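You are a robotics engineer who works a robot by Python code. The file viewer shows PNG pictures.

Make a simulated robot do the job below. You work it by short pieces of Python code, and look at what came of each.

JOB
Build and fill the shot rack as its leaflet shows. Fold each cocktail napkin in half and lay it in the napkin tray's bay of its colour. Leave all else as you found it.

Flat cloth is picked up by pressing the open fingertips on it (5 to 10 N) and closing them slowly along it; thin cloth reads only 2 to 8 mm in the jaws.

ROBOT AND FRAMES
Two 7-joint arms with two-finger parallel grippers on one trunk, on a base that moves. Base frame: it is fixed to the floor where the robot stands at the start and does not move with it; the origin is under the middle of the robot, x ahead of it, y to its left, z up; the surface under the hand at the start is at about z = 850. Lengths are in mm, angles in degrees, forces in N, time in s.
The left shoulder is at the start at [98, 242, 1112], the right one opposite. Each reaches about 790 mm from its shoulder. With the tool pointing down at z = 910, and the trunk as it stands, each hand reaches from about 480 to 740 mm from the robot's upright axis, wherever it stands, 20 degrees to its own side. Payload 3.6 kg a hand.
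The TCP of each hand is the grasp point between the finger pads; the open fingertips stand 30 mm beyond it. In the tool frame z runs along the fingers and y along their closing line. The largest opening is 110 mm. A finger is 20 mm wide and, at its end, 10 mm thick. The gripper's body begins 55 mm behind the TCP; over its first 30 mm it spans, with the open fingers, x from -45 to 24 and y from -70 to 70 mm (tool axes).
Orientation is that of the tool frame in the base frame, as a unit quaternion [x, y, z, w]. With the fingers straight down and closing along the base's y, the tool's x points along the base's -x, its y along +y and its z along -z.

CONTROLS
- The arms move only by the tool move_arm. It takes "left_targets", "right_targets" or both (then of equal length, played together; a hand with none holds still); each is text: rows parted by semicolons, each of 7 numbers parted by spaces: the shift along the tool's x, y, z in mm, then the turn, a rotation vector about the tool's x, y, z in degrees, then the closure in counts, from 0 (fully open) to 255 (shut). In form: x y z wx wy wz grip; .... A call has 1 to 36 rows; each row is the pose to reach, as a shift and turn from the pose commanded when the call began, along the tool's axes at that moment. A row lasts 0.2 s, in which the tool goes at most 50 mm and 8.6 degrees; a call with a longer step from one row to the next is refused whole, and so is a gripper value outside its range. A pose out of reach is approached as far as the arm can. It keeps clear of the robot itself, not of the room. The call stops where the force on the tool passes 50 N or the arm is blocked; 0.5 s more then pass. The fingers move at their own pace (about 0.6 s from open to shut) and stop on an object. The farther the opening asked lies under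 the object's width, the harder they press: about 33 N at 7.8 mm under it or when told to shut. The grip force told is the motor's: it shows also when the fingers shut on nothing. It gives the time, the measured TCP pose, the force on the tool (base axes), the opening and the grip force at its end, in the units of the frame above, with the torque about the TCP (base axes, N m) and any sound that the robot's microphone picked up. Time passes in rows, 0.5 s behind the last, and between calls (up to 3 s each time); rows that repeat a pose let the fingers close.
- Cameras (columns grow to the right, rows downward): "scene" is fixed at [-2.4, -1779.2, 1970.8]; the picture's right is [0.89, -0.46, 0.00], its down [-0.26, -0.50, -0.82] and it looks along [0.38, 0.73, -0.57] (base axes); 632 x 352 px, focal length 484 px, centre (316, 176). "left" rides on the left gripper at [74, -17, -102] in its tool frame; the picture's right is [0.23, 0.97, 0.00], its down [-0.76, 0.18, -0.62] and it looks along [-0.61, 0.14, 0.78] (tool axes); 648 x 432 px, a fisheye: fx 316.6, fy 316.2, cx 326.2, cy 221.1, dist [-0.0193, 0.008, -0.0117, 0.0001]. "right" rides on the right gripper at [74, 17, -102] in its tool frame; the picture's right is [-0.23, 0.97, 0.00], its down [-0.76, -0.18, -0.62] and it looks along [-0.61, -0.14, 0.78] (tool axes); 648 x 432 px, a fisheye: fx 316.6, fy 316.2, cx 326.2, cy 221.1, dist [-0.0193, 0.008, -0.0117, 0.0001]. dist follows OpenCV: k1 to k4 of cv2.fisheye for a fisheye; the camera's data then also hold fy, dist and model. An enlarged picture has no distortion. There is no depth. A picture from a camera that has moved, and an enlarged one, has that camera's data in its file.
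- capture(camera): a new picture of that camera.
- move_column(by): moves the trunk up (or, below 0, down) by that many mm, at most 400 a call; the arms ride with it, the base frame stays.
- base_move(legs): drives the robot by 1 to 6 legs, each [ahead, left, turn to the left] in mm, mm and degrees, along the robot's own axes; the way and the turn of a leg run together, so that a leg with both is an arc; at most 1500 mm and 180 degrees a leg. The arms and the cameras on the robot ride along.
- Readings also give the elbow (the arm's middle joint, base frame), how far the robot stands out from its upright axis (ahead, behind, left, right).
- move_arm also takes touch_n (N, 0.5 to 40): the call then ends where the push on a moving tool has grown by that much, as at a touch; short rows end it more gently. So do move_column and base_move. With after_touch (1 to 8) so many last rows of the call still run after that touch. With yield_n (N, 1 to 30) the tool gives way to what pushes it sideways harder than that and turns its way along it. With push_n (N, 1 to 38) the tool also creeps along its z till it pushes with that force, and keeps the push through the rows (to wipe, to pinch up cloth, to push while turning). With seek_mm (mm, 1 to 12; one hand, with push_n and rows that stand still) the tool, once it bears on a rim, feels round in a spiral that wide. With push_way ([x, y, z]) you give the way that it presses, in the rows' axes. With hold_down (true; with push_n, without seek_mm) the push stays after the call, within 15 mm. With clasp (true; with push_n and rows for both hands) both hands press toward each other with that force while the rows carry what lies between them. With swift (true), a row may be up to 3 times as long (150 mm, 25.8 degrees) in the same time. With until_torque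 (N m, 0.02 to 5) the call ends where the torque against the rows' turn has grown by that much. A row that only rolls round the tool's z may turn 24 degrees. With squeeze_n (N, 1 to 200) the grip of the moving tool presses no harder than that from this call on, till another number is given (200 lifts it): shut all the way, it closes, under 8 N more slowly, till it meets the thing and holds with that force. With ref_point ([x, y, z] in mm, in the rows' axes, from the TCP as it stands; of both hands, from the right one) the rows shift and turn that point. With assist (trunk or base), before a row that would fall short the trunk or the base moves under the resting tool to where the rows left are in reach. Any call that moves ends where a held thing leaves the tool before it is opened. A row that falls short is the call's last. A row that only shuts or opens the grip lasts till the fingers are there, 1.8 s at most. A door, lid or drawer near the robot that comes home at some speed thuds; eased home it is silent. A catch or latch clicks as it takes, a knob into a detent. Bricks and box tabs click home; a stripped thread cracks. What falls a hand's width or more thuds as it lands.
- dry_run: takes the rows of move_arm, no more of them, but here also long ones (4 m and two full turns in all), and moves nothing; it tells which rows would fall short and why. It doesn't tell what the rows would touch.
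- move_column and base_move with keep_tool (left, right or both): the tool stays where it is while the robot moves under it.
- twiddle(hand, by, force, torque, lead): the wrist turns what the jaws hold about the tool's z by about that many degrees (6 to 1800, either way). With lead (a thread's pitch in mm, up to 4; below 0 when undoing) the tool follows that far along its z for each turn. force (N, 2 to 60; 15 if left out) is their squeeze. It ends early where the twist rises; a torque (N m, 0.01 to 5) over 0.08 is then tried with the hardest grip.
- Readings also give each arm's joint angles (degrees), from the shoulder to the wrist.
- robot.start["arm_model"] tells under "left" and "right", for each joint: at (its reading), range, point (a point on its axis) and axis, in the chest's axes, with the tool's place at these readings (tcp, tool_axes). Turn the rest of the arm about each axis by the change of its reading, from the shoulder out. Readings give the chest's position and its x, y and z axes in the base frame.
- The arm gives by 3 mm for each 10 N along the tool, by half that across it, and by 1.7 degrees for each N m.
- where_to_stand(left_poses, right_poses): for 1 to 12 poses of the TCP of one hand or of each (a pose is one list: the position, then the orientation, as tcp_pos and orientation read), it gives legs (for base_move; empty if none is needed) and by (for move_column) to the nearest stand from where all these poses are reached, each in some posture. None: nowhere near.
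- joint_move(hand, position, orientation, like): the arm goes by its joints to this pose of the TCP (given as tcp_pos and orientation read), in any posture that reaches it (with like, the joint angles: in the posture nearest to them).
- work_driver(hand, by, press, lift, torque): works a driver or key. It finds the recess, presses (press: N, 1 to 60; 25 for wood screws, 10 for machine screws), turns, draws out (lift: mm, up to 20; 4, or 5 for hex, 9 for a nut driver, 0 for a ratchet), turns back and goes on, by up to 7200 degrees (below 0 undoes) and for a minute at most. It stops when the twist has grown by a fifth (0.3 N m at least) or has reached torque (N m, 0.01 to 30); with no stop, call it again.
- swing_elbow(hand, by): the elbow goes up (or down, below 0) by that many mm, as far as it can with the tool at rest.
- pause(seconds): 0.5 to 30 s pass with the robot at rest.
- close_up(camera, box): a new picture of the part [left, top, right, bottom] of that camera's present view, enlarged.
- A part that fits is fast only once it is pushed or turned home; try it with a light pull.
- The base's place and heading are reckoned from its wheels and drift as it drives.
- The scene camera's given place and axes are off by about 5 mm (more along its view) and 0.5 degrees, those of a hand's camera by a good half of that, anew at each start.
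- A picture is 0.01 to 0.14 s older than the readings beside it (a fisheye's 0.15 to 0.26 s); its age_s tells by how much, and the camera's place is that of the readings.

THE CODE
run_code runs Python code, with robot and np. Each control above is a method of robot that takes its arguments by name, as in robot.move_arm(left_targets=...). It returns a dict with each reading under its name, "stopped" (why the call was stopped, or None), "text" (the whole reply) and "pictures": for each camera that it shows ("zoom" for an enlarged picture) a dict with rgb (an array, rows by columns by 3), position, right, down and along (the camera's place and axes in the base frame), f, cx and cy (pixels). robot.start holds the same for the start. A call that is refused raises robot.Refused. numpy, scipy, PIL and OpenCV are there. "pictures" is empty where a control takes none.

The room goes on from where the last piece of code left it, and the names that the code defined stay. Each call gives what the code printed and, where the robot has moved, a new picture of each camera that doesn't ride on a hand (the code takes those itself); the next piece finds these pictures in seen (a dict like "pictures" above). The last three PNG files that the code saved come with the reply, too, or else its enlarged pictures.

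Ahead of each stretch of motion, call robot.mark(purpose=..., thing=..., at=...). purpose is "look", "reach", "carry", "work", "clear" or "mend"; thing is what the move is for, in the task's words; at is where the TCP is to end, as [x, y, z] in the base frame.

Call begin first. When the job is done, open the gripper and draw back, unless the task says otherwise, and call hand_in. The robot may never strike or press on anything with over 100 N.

Request:
begin()

```text
The code runs in /workdir/runs/start0.
t: 0.0
left_tcp_pos: [405.7, -75.5, 1118.9]
left_orientation: [-0.003, 1.0, 0.001, -0.001]
left_force: [-0.1, 0.3, 0.1]
left_wrist_torque: [-0.02, -0.02, 0.0]
left_grip_width: 109.9
left_grip_force: 0.0
left_joint angles: [135.5, -0.6, -90.3, 84.7, -94.1, 112.8, -130.9]
left_elbow: [361.1, 210.3, 1280.2]
right_tcp_pos: [306.9, -350.5, 1097.8]
right_orientation: [0.0, 1.0, -0.001, 0.001]
right_force: [-0.1, 0.3, 0.3]
right_wrist_torque: [0.01, -0.01, 0.0]
right_grip_width: 109.8
right_grip_force: 0.0
right_joint angles: [34.8, 133.0, -2.7, 132.9, 163.9, -95.5, 57.7]
right_elbow: [44.0, -472.4, 1320.8]
trunk travel left (down, up): [-230.0, 534.0]
robot x, y, heading: [-3.3, 2.1, 0.1]
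stands out: [464.0, 270.0, 295.0, 549.0]
chest position: [79.5, 0.4, 1116.1]
chest axes: [[0.9759, 0.0, -0.2182], [0.0, 1.0, 0.0002], [0.2182, -0.0002, 0.9759]]
at 0 s; pictures: scene
```

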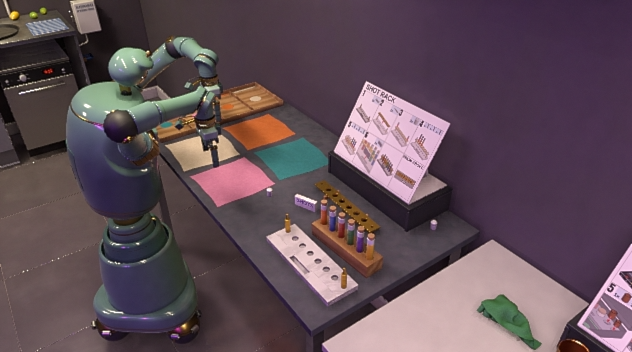

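```python
import numpy as np
from PIL import Image
def save(p,name,scale=1):
    im=Image.fromarray(np.asarray(p['rgb']).astype(np.uint8))
    if scale!=1: im=im.resize((int(im.width*scale),int(im.height*scale)),Image.LANCZOS)
    im.save(name)
print(robot.start.keys())
print({k:(v if k!='rgb' else v.shape) for k,v in robot.start['pictures']['scene'].items()})
print(robot.start['arm_model'])
r=robot.close_up(camera='scene',box=[325,75,460,210]); Z1=r['pictures']['zoom']; save(Z1,'z1.png')
print(r['text'])
print({k:(v if k!='rgb' else v.shape) for k,v in Z1.items()})
r=robot.close_up(camera='scene',box=[255,170,405,310]); Z2=r['pictures']['zoom']; save(Z2,'z2.png')
r=robot.close_up(camera='scene',box=[140,70,340,220]); Z3=r['pictures']['zoom']; save(Z3,'z3.png')
```

```text
dict_keys(['stopped', 'text', 't', 'left_tcp_pos', 'left_orientation', 'left_force', 'left_wrist_torque', 'left_grip_width', 'left_grip_force', 'left_joint angles', 'left_elbow', 'right_tcp_pos', 'right_orientation', 'right_force', 'right_wrist_torque', 'right_grip_width', 'right_grip_force', 'right_joint angles', 'right_elbow', 'trunk travel left (down, up)', 'robot x, y, heading', 'stands out', 'chest position', 'chest axes', 'pictures', 'arm_model'])
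{'position': array([   -2.4, -1779.2,  1970.8]), 'right': array([ 0.8886, -0.4587,  0.    ]), 'down': array([-0.2594, -0.5026, -0.8247]), 'along': array([ 0.3782,  0.7328, -0.5656]), 'f': 483.6, 'cx': 316.0, 'cy': 176.0, 'age_s': 0.106, 'rgb': (352, 632, 3)}
{'left': {'at': [135.51, -0.55, -90.28, 84.74, -94.08, 112.79, -130.92], 'range': [[-66.0, 170.0], [-23.0, 147.0], [-147.0, 147.0], [2.0, 144.0], [-164.0, 164.0], [-164.0, 164.0], [-172.0, 172.0]], 'point': [[19.4, 173.9, 0.1], [19.4, 241.9, 0.1], [85.0, 241.0, 66.9], [237.9, 209.8, 222.5], [263.8, 120.3, 248.3], [275.8, -74.8, 259.2], [287.8, -74.9, 205.5]], 'axis': [[0.0, -1.0, 0.0002], [-0.7137, 0.0002, 0.7005], [-0.7005, 0.0095, -0.7136], [0.7137, 0.0048, -0.7005], [-0.061, 0.9966, -0.0553], [0.5283, 0.5691, 0.6301], [-0.2177, 0.0004, 0.976]], 'slides': [False, False, False, False, False, False, False], 'tcp': [317.1, -74.9, 73.7], 'tool_axes': [[-0.976, -0.0027, -0.2177], [-0.0026, 1.0, -0.001], [0.2177, -0.0004, -0.976]]}, 'right': {'at': [34.8, 133.04, -2.7, 132.94, 163.86, -95.46, 57.67], 'range': [[-66.0, 170.0], [-23.0, 147.0], [-147.0, 147.0], [2.0, 144.0], [-164.0, 164.0], [-164.0, 164.0], [-172.0, 172.0]], 'point': [[19.4, -173.5, 0.2], [19.4, -241.5, 0.2], [-17.1, -309.9, 52.7], [-77.7, -470.4, 190.9], [11.7, -442.9, 215.0], [184.1, -350.1, 218.0], [196.3, -350.1, 164.3]], 'axis': [[0.0, -1.0, 0.0002], [-0.8209, -0.0001, -0.5711], [-0.3898, -0.7308, 0.5604], [-0.3783, 0.6819, 0.6261], [0.8802, 0.4743, 0.0152], [0.8239, -0.464, -0.3255], [0.2209, -0.0015, -0.9753]], 'slides': [False, False, False, False, False, False, False], 'tcp': [226.1, -350.3, 32.7], 'tool_axes': [[-0.9753, 0.0002, -0.2209], [0.0006, 1.0, -0.0015], [0.2209, -0.0015, -0.9753]]}}
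2.61 times; it has an f, cx and cy of its own
{'position': array([   -2.4, -1779.2,  1970.8]), 'right': array([ 0.8886, -0.4587,  0.    ]), 'down': array([-0.2594, -0.5026, -0.8247]), 'along': array([ 0.3782,  0.7328, -0.5656]), 'f': 1260.8, 'cx': 116.5, 'cy': 263.3, 'age_s': 0.106, 'rgb': (352, 632, 3)}
at 0 s; pictures: z1.png, z2.png, z3.png
```

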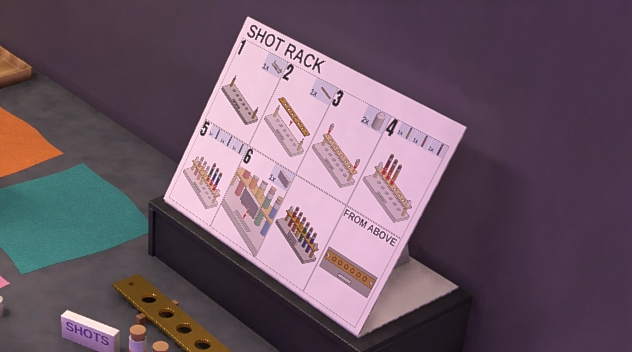

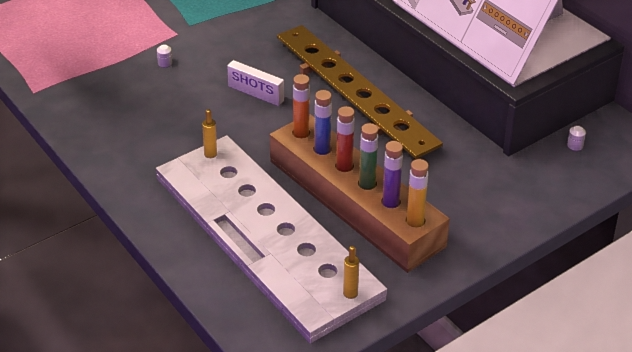

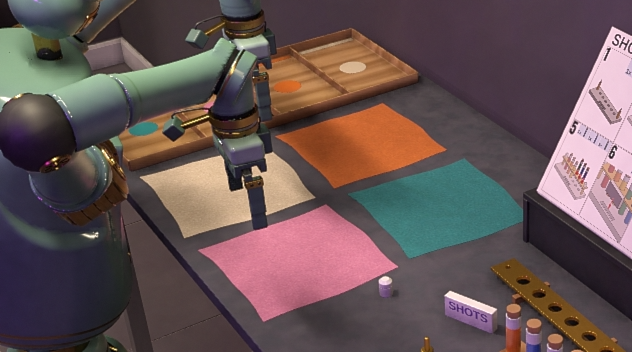

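```python
def zoom(cam,box,name=None,scale=1):
    r=robot.close_up(camera=cam,box=[int(b) for b in box]); p=r['pictures']['zoom']
    if name: save(p,name,scale)
    return p
zoom('scene',[345,85,425,140],'z1.png',2)
zoom('scene',[335,120,405,175],'z2.png',2)
zoom('scene',[375,115,450,205],'z3.png',2)
```

```text
at 0 s; pictures: z1.png, z2.png, z3.png
```

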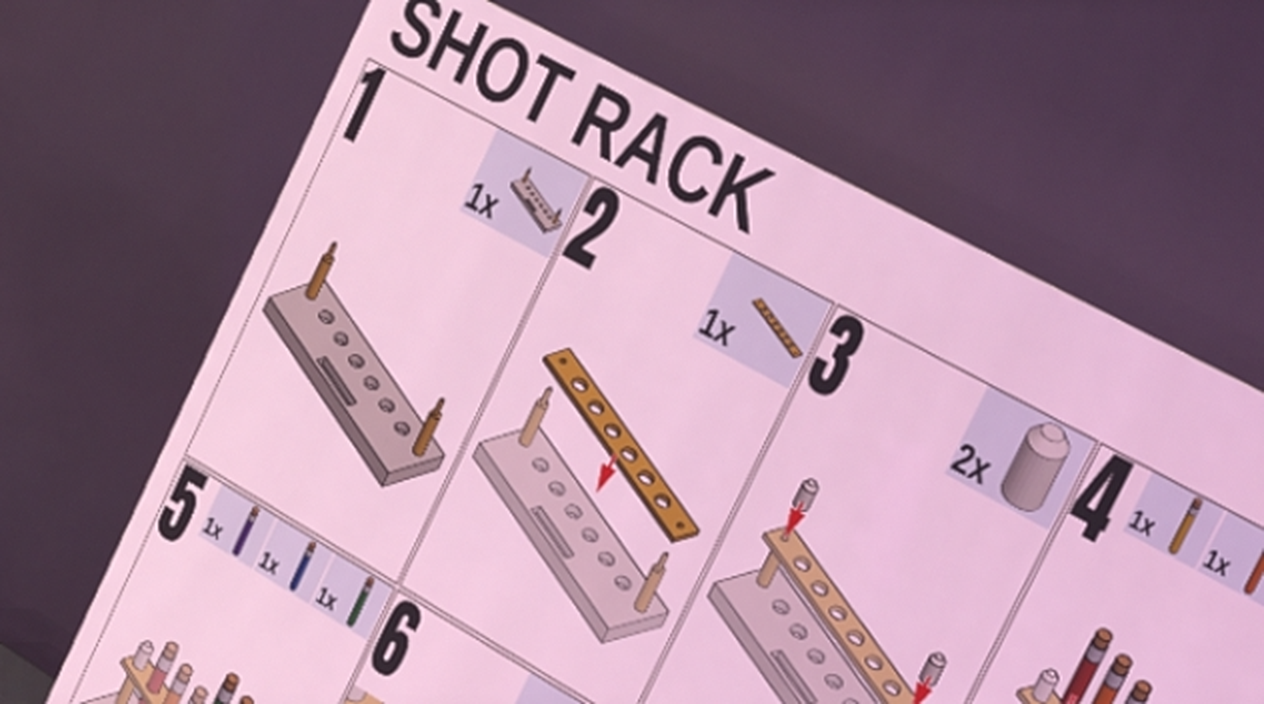

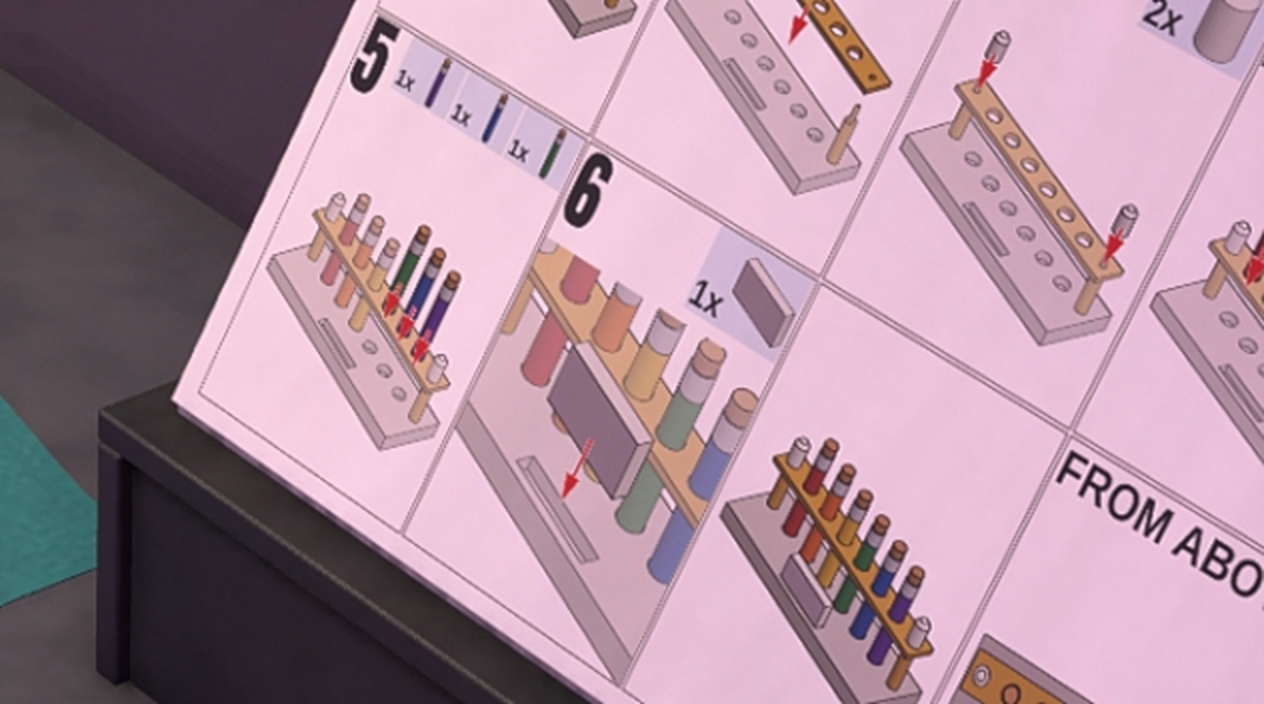

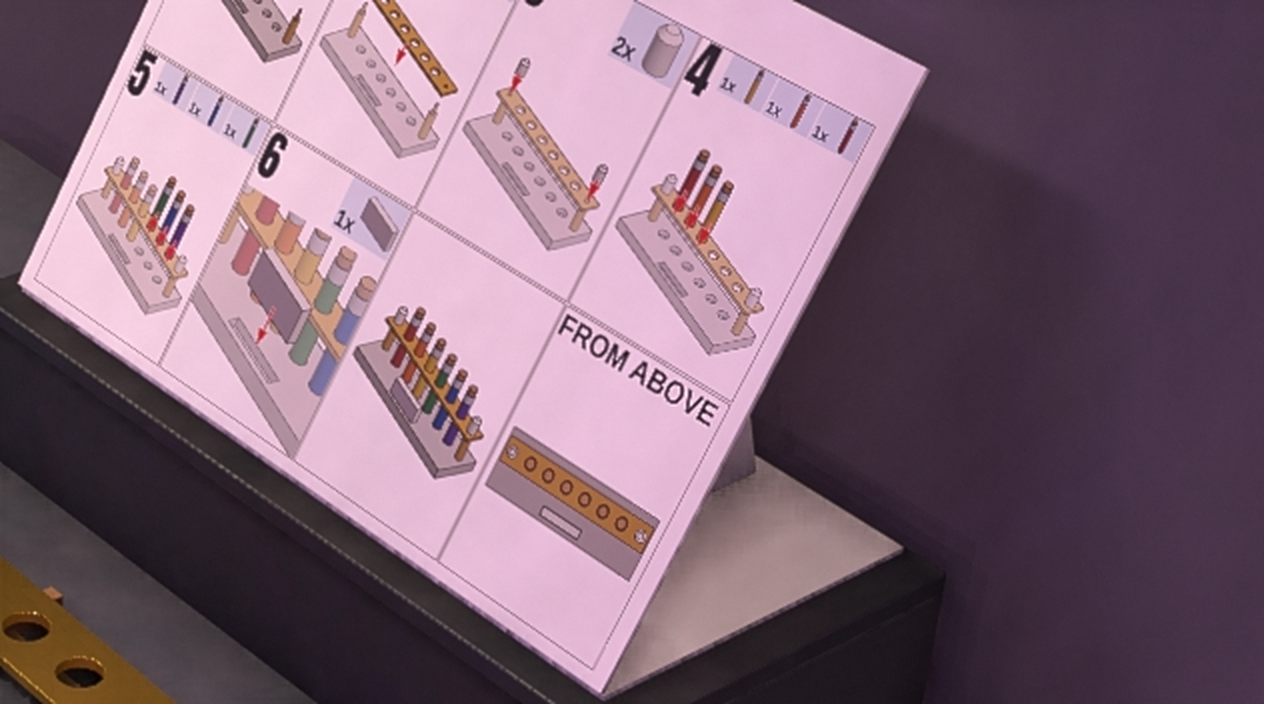

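```python
L0=robot.capture(camera='left')['pictures']['left']; R0=robot.capture(camera='right')['pictures']['right']
save(L0,'l.png',2); save(R0,'r.png',2)
print({k:(v if k!='rgb' else v.shape) for k,v in L0.items()})
print({k:(v if k!='rgb' else v.shape) for k,v in R0.items()})
save(robot.start['pictures']['scene'],'s.png',2)
```

```text
{'position': array([ 332.2,  -92.6, 1219. ]), 'right': array([-2.312e-01,  9.729e-01,  5.000e-04]), 'down': array([0.7613, 0.1806, 0.6226]), 'along': array([ 0.6056,  0.1444, -0.7825]), 'f': 316.6, 'cx': 326.2, 'cy': 221.1, 'fy': 316.2, 'dist': array([-0.0193,  0.008 , -0.0117,  0.0001]), 'model': 'fisheye', 'age_s': 0.229, 'rgb': (432, 648, 3)}
{'position': array([ 235.1, -331.9, 1200.3]), 'right': array([ 0.2272,  0.9738, -0.0022]), 'down': array([ 0.7616, -0.1763,  0.6236]), 'along': array([ 0.6069, -0.1434, -0.7818]), 'f': 316.6, 'cx': 326.2, 'cy': 221.1, 'fy': 316.2, 'dist': array([-0.0193,  0.008 , -0.0117,  0.0001]), 'model': 'fisheye', 'age_s': 0.185, 'rgb': (432, 648, 3)}
at 0 s; pictures: l.png, r.png, s.png
```

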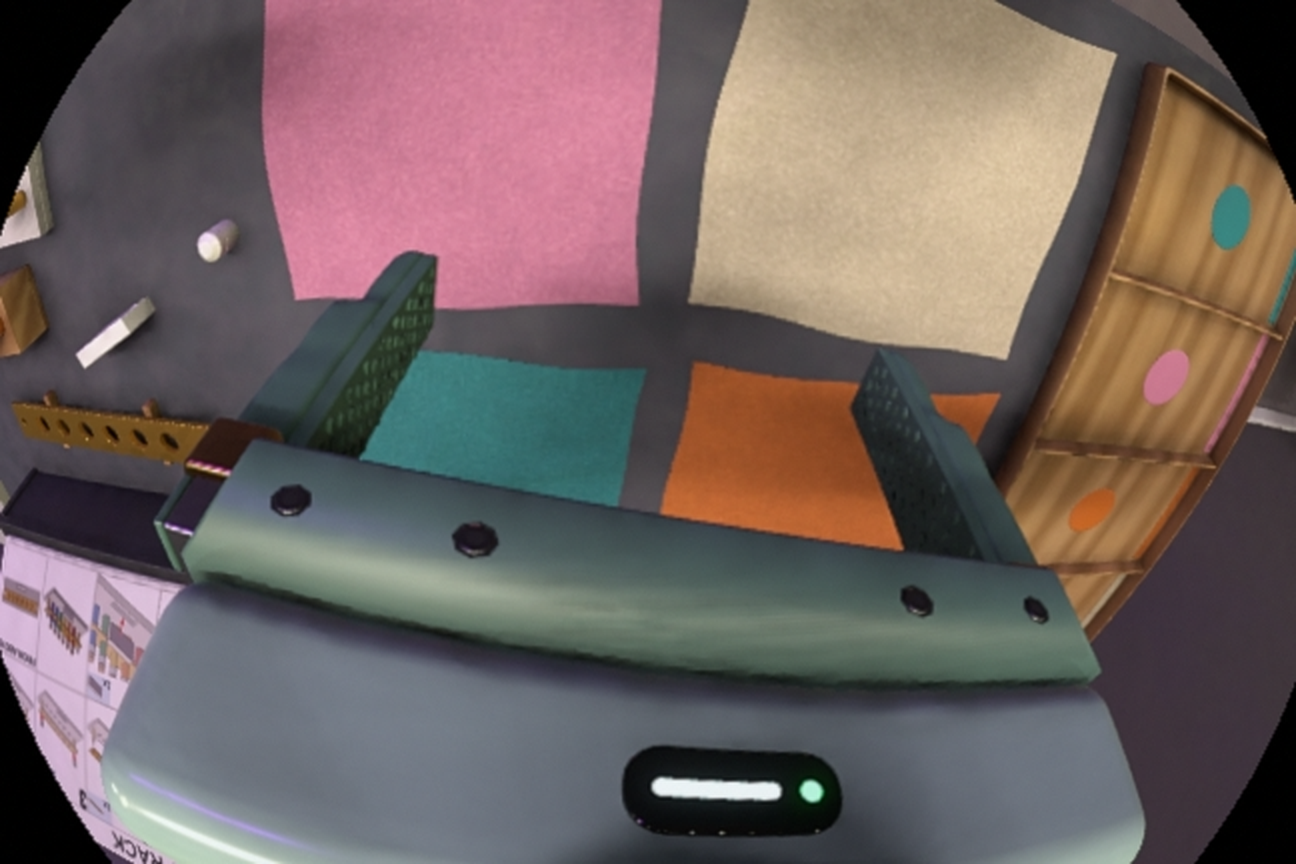

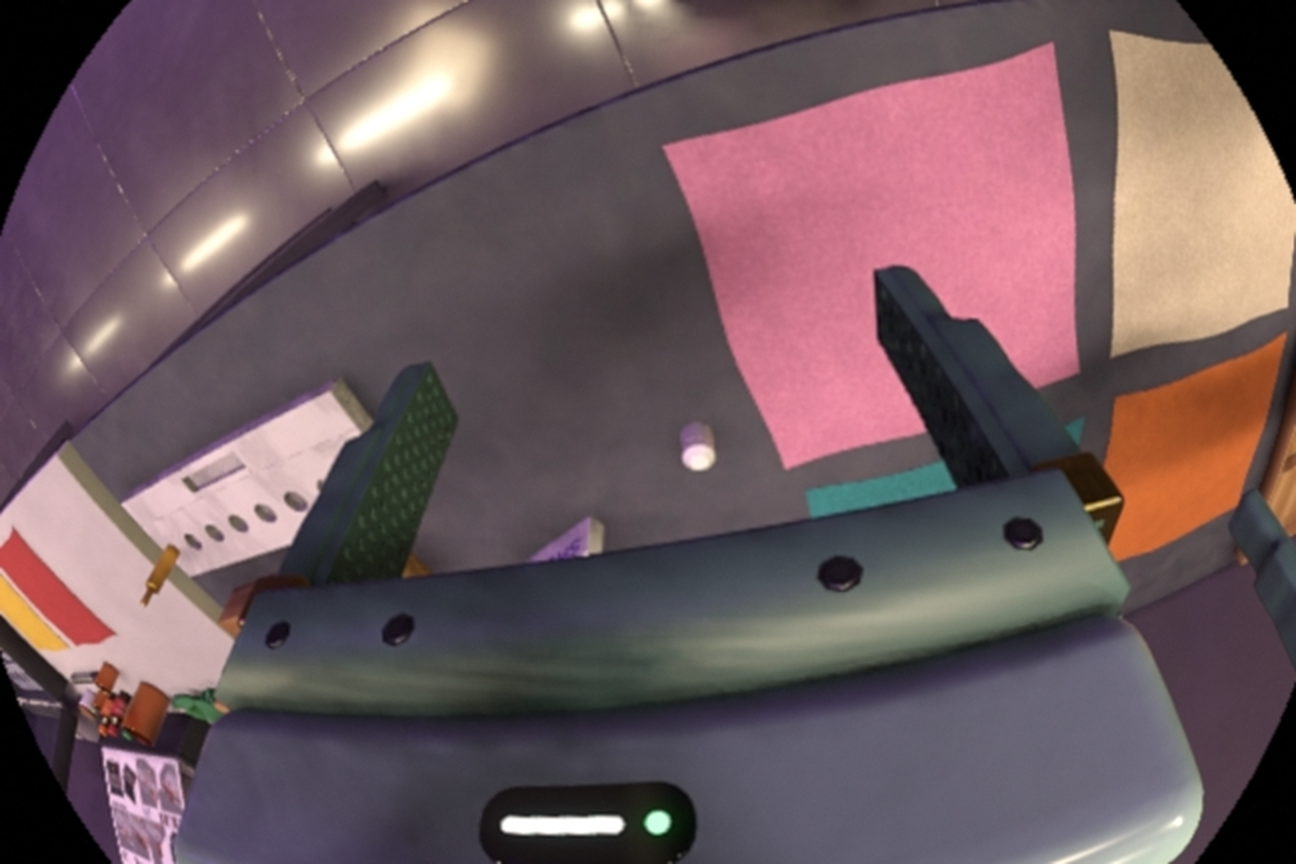

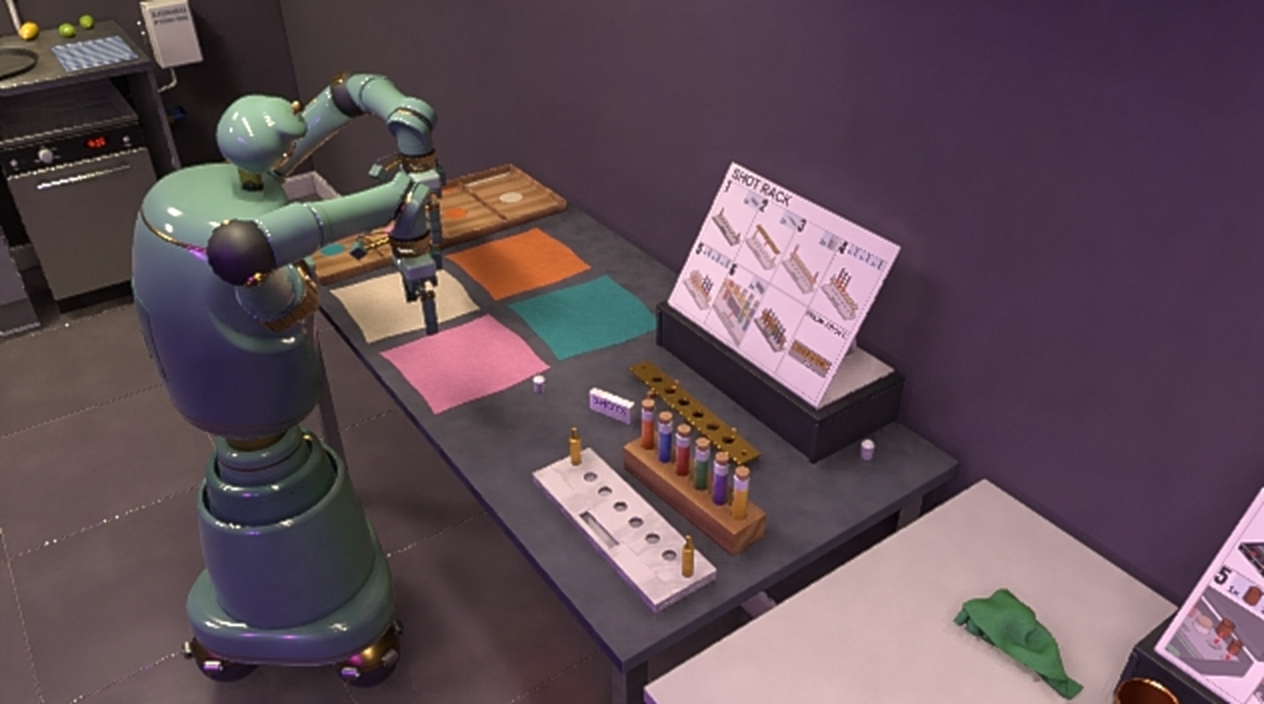

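```python
import cv2
from scipy.spatial.transform import Rotation as Rot
np.set_printoptions(precision=1,suppress=True,linewidth=150)
def camR(p):
    R=np.array([p['right'],p['down'],p['along']],float)
    u,s,vt=np.linalg.svd(R); return u@vt
def proj(p,X):
    X=np.asarray(X,float); c=(X-np.asarray(p['position']))@camR(p).T
    if p.get('model')=='fisheye':
        r=np.hypot(c[...,0],c[...,1]); th=np.arctan2(r,c[...,2]); k=p['dist']
        td=th*(1+k[0]*th**2+k[1]*th**4+k[2]*th**6+k[3]*th**8)
        s=td/np.maximum(r,1e-9)
        return np.stack([p['f']*c[...,0]*s+p['cx'],p['fy']*c[...,1]*s+p['cy']],-1)
    return np.stack([p['f']*c[...,0]/c[...,2]+p['cx'],p['f']*c[...,1]/c[...,2]+p['cy']],-1)
def ray(p,uv):
    uv=np.asarray(uv,float)
    if p.get('model')=='fisheye':
        x=(uv[...,0]-p['cx'])/p['f']; y=(uv[...,1]-p['cy'])/p['fy']; td=np.hypot(x,y); th=td.copy(); k=p['dist']
        for i in range(20):
            f=th*(1+k[0]*th**2+k[1]*th**4+k[2]*th**6+k[3]*th**8)-td
            d=1+3*k[0]*th**2+5*k[1]*th**4+7*k[2]*th**6+9*k[3]*th**8
            th=th-f/d
        s=np.sin(th)/np.maximum(td,1e-9)
        c=np.stack([x*s,y*s,np.cos(th)],-1)
    else:
        c=np.stack([(uv[...,0]-p['cx'])/p['f'],(uv[...,1]-p['cy'])/p['f'],np.ones(uv.shape[:-1])],-1)
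        c=c/np.linalg.norm(c,axis=-1,keepdims=True)
    return c@camR(p)
def onz(p,uv,z):
    d=ray(p,uv); o=np.asarray(p['position'],float)
    t=(z-o[2])/d[...,2]; return o+d*t[...,None]
def tri(obs):
    A=np.zeros((3,3)); b=np.zeros(3); L=[]
    for p,uv in obs:
        d=ray(p,uv); o=np.asarray(p['position'],float); M=np.eye(3)-np.outer(d,d); A+=M; b+=M@o; L.append((M,o))
    X=np.linalg.solve(A,b); return X,[round(float(np.linalg.norm(M@(X-o))),1) for M,o in L]
def topdown(p,xr,yr,z,res=1.0,name=None,grid=50):
    # picture: up = +x, left = +y
    xs=np.arange(xr[1],xr[0],-res); ys=np.arange(yr[1],yr[0],-res)
    X,Y=np.meshgrid(xs,ys,indexing='ij'); P=np.stack([X,Y,np.full_like(X,z)],-1)
    uv=proj(p,P).astype(np.float32)
    im=cv2.remap(np.asarray(p['rgb']).astype(np.uint8),uv[...,0],uv[...,1],cv2.INTER_CUBIC)
    raw=im.copy()
    if grid:
        for x in range(int(np.ceil(xr[0]/grid))*grid,int(xr[1])+1,grid):
            r=int(round((xr[1]-x)/res)); 
            ov=im.copy(); cv2.line(ov,(0,r),(im.shape[1],r),(255,255,0),1); im=cv2.addWeighted(ov,.3,im,.7,0)
            cv2.putText(im,str(x),(2,r-2),0,0.4,(255,255,0),1)
        for y in range(int(np.ceil(yr[0]/grid))*grid,int(yr[1])+1,grid):
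            c=int(round((yr[1]-y)/res))
            ov=im.copy(); cv2.line(ov,(c,0),(c,im.shape[0]),(255,255,0),1); im=cv2.addWeighted(ov,.3,im,.7,0)
            cv2.putText(im,str(y),(c+2,12),0,0.4,(255,255,0),1)
    if name: Image.fromarray(im).save(name)
    return raw
S0=robot.start['pictures']['scene']
topdown(S0,(150,1000),(-1100,500),850,1.2,'t1.png',100)
topdown(L0,(150,1000),(-1100,500),850,1.2,'t2.png',100)
topdown(R0,(150,1000),(-1100,500),850,1.2,'t3.png',100)
```

```text
at 0 s; pictures: t1.png, t2.png, t3.png
```

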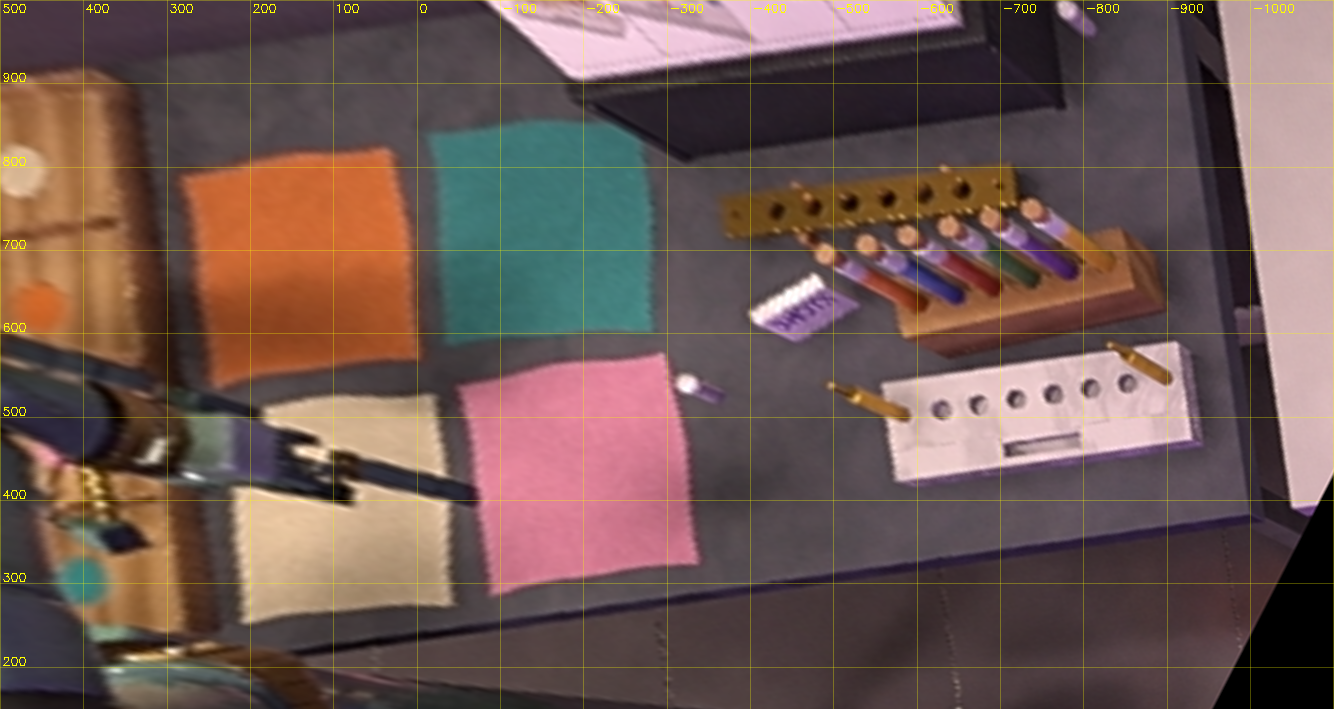

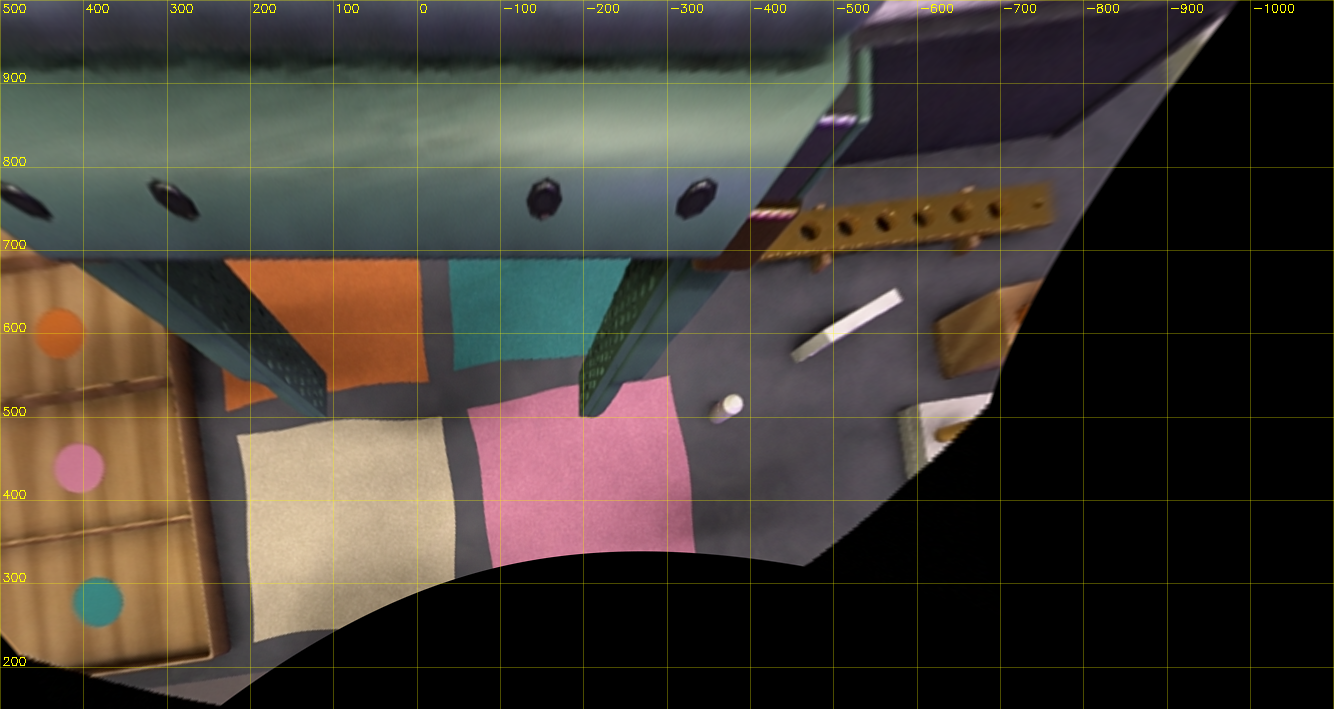

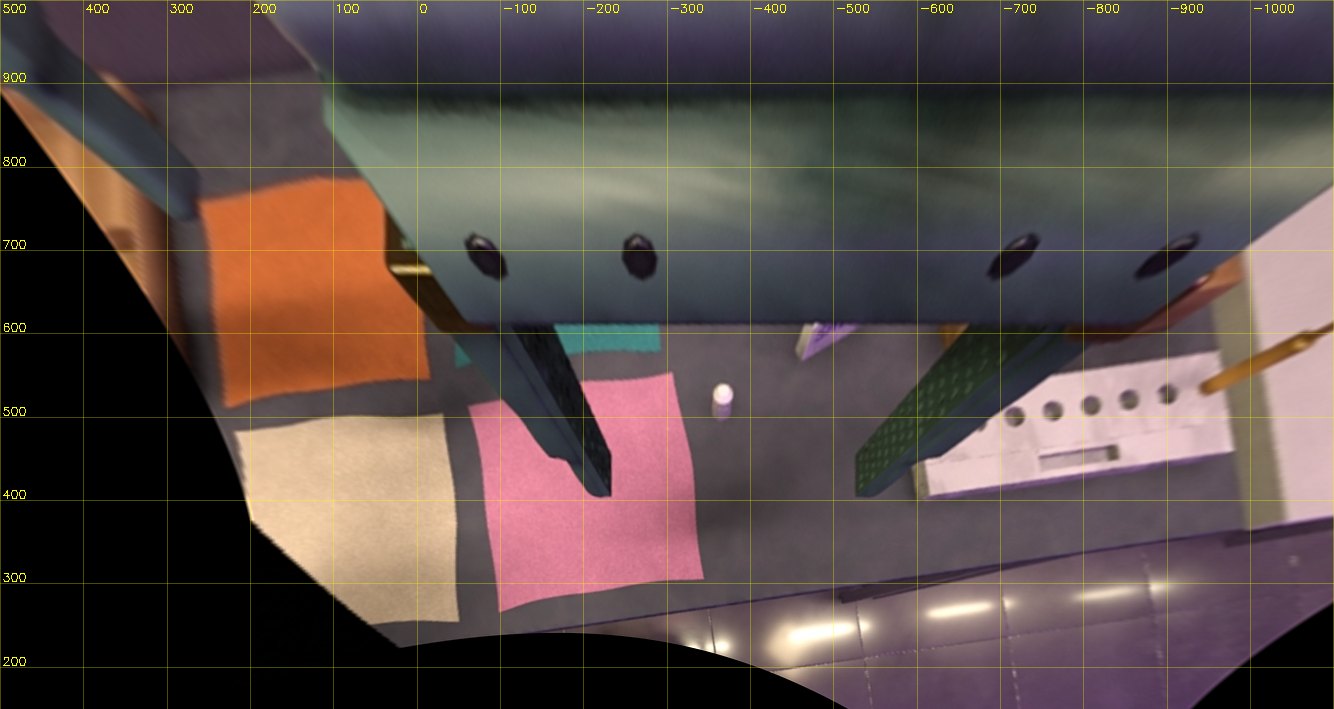

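```python
ZA=zoom('scene',[262,208,367,267],'z1.png',2)
ZB=zoom('scene',[285,250,390,309],'z2.png',2)
ZC=zoom('scene',[290,176,395,235],'z3.png',2)
print(ZA['f'],ZB['f'],ZC['f'])
```

```text
2884.9 2884.9 2884.9
at 0 s; pictures: z1.png, z2.png, z3.png
```

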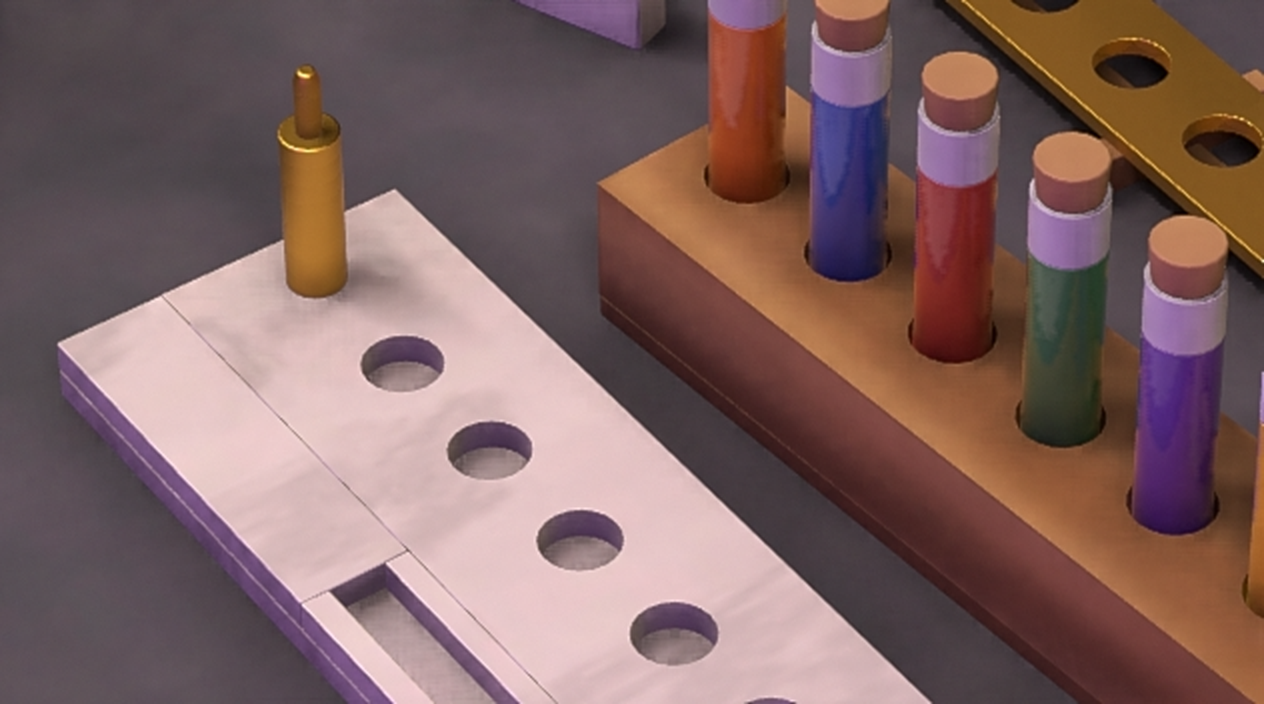

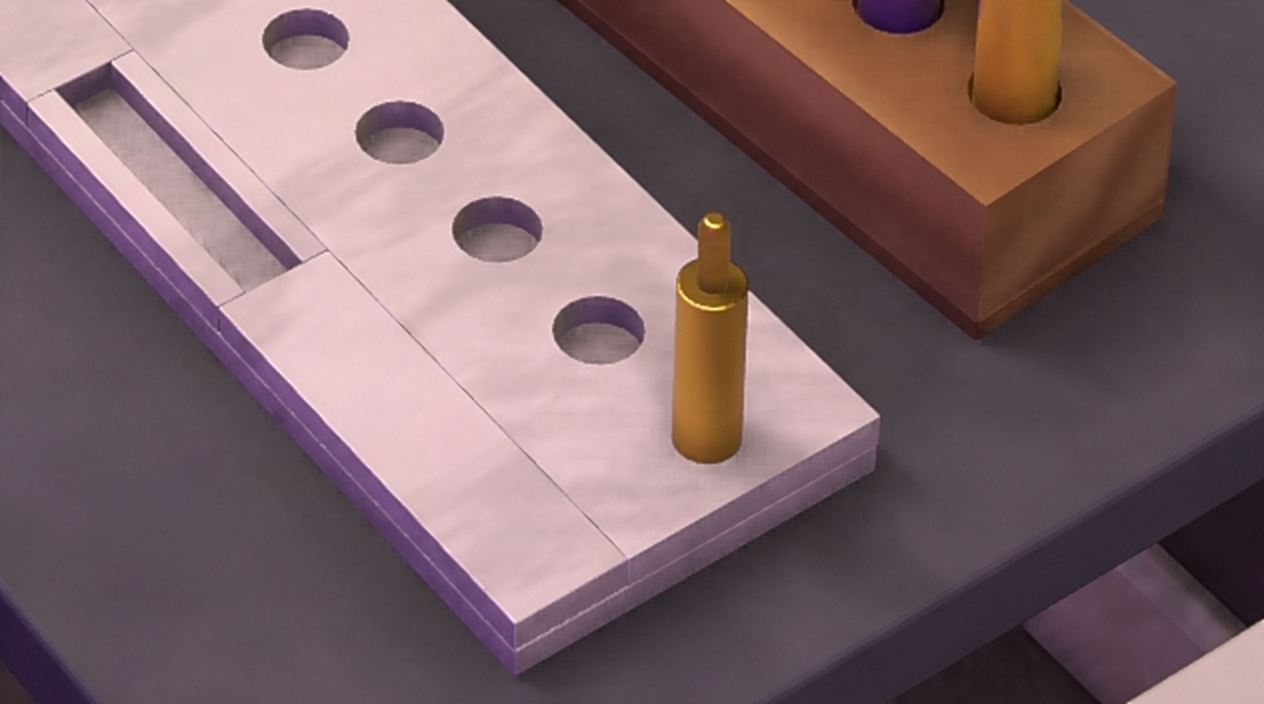

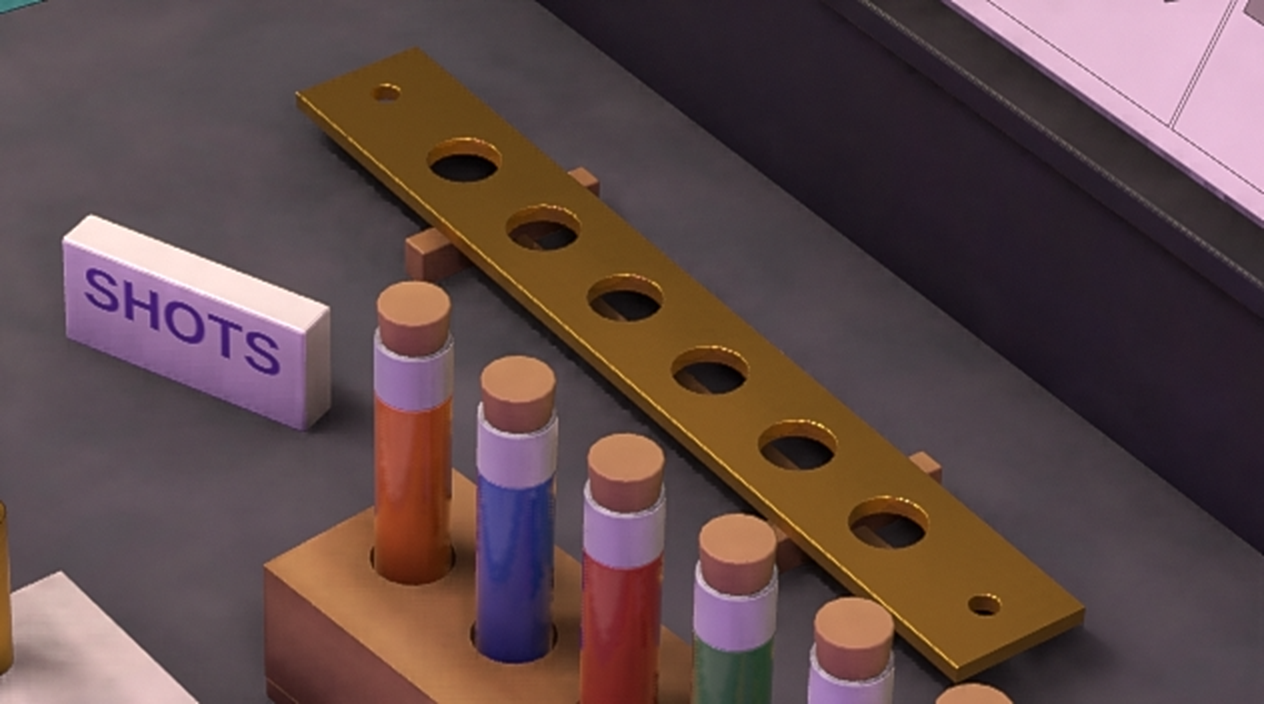

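```python
ZD=zoom('scene',[235,165,340,224],'z1.png',2)
ZE=zoom('scene',[360,205,465,264],'z2.png',2)
ZF=zoom('scene',[190,75,295,134],'z3.png',2)
```

```text
at 0 s; pictures: z1.png, z2.png, z3.png
```

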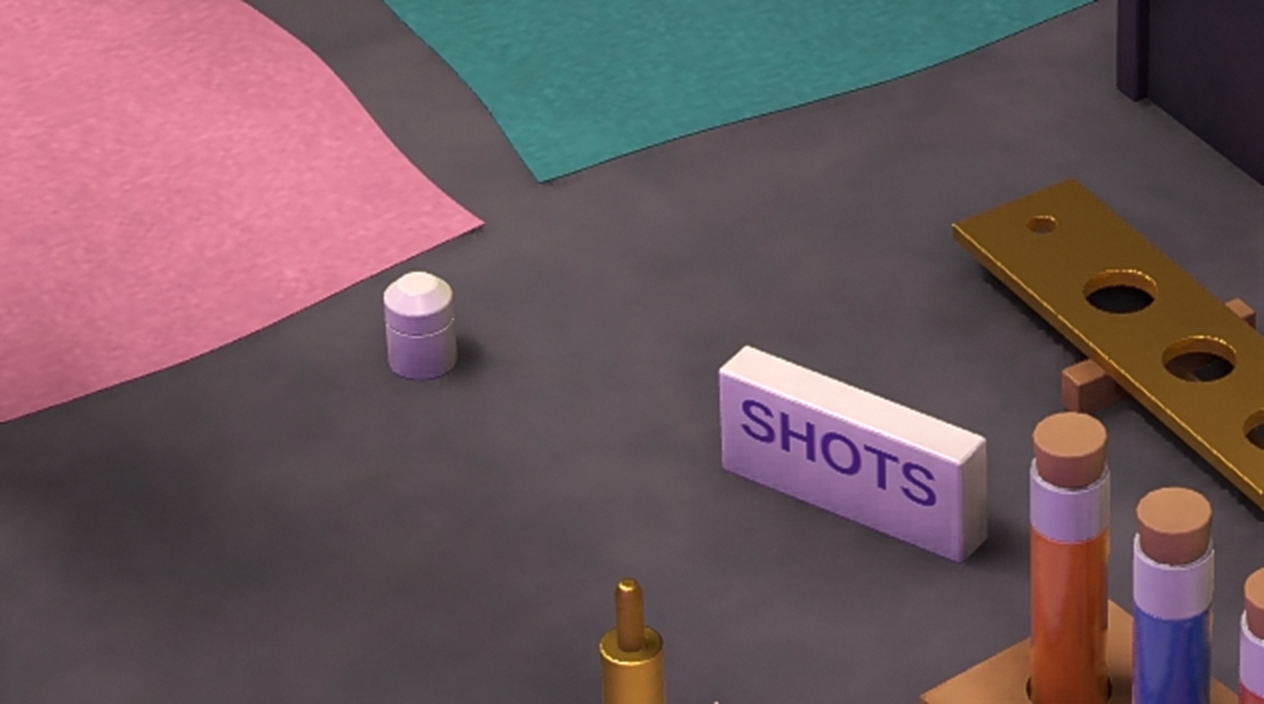

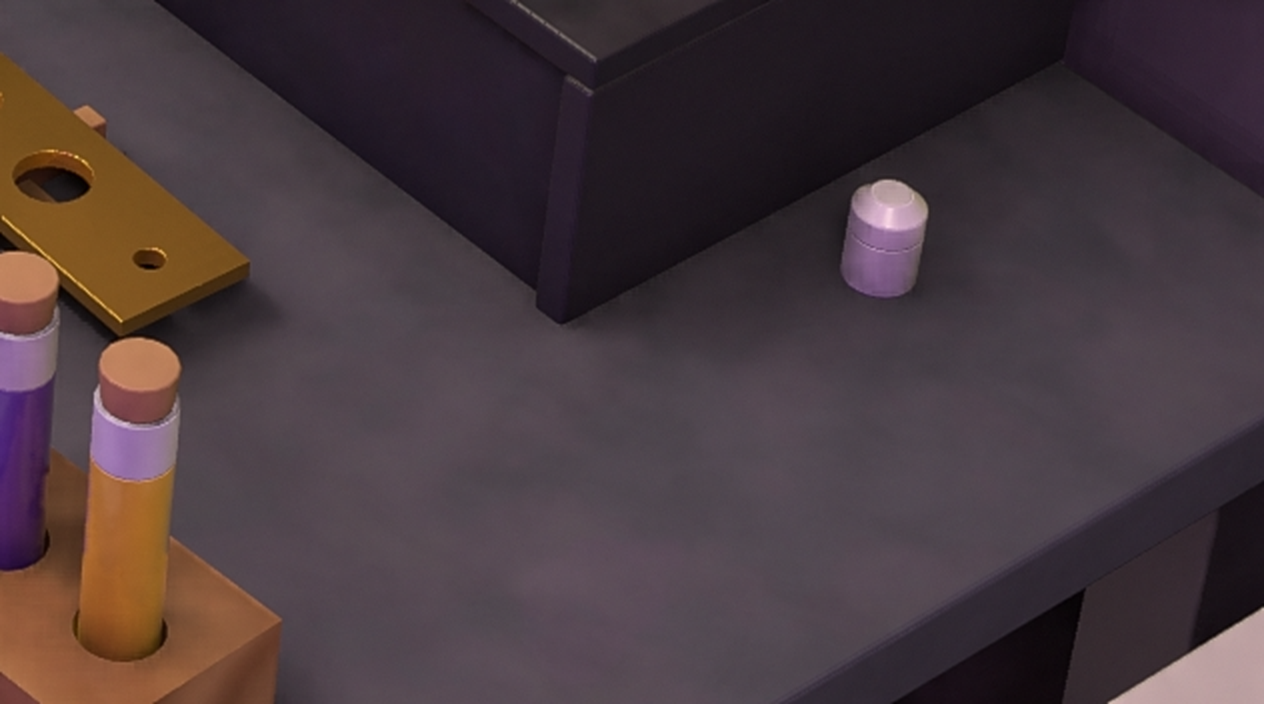

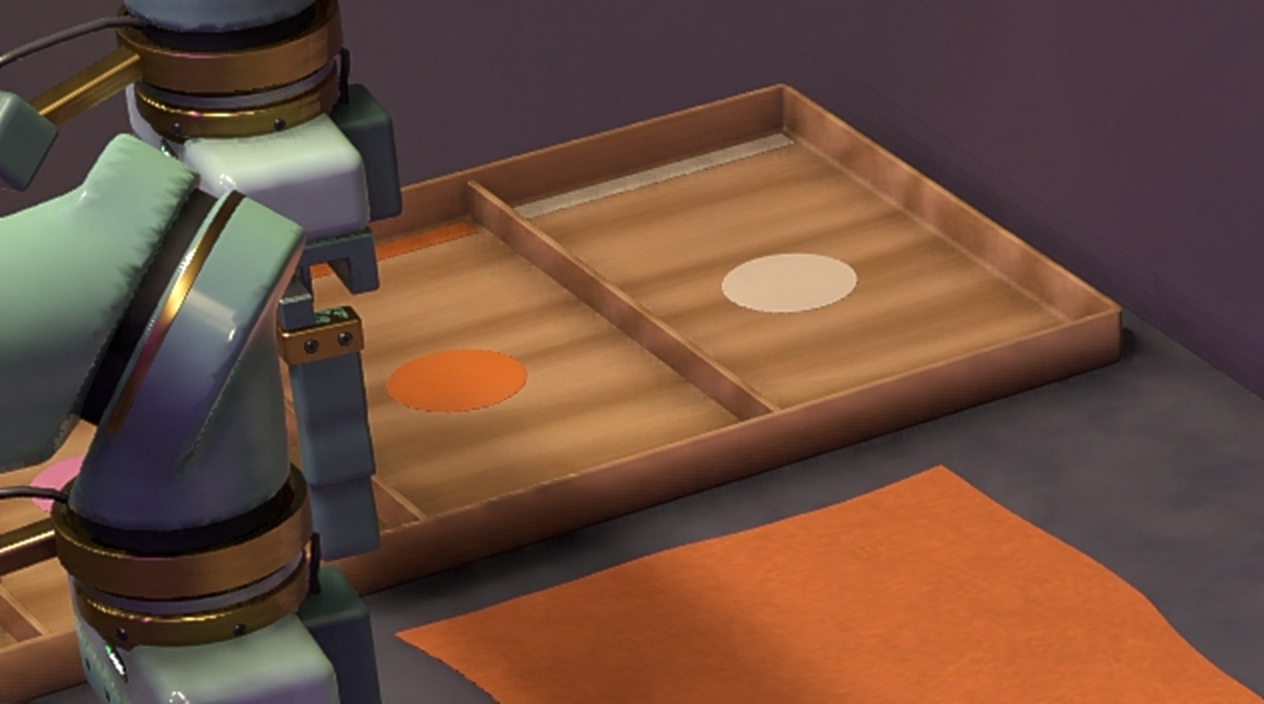

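```python
ZR1=zoom('right',[50,170,210,310],'z1.png',2)
ZR2=zoom('right',[320,170,450,270],'z2.png',2)
ZL1=zoom('left',[0,90,170,250],'z3.png',2)
for z in (ZR1,ZR2,ZL1): print({k:(v if k!='rgb' else v.shape) for k,v in z.items()})
```

```text
{'position': array([ 235.1, -331.9, 1200.3]), 'right': array([ 0.2,  1. , -0. ]), 'down': array([ 0.8, -0.2,  0.6]), 'along': array([ 0.6, -0.1, -0.8]), 'f': 719.8, 'cx': 925.7, 'cy': 257.6, 'age_s': 0.185, 'rgb': (648, 648, 3)}
{'position': array([ 235.1, -331.9, 1200.3]), 'right': array([ 0.2,  1. , -0. ]), 'down': array([ 0.8, -0.2,  0.6]), 'along': array([ 0.6, -0.1, -0.8]), 'f': 1481.5, 'cx': 28.9, 'cy': 329.4, 'age_s': 0.185, 'rgb': (648, 648, 3)}
{'position': array([ 332.2,  -92.6, 1219. ]), 'right': array([-0.2,  1. ,  0. ]), 'down': array([0.8, 0.2, 0.6]), 'along': array([ 0.6,  0.1, -0.8]), 'f': 281.3, 'cx': 603.0, 'cy': 603.0, 'age_s': 0.229, 'rgb': (648, 648, 3)}
at 0 s; pictures: z1.png, z2.png, z3.png
```

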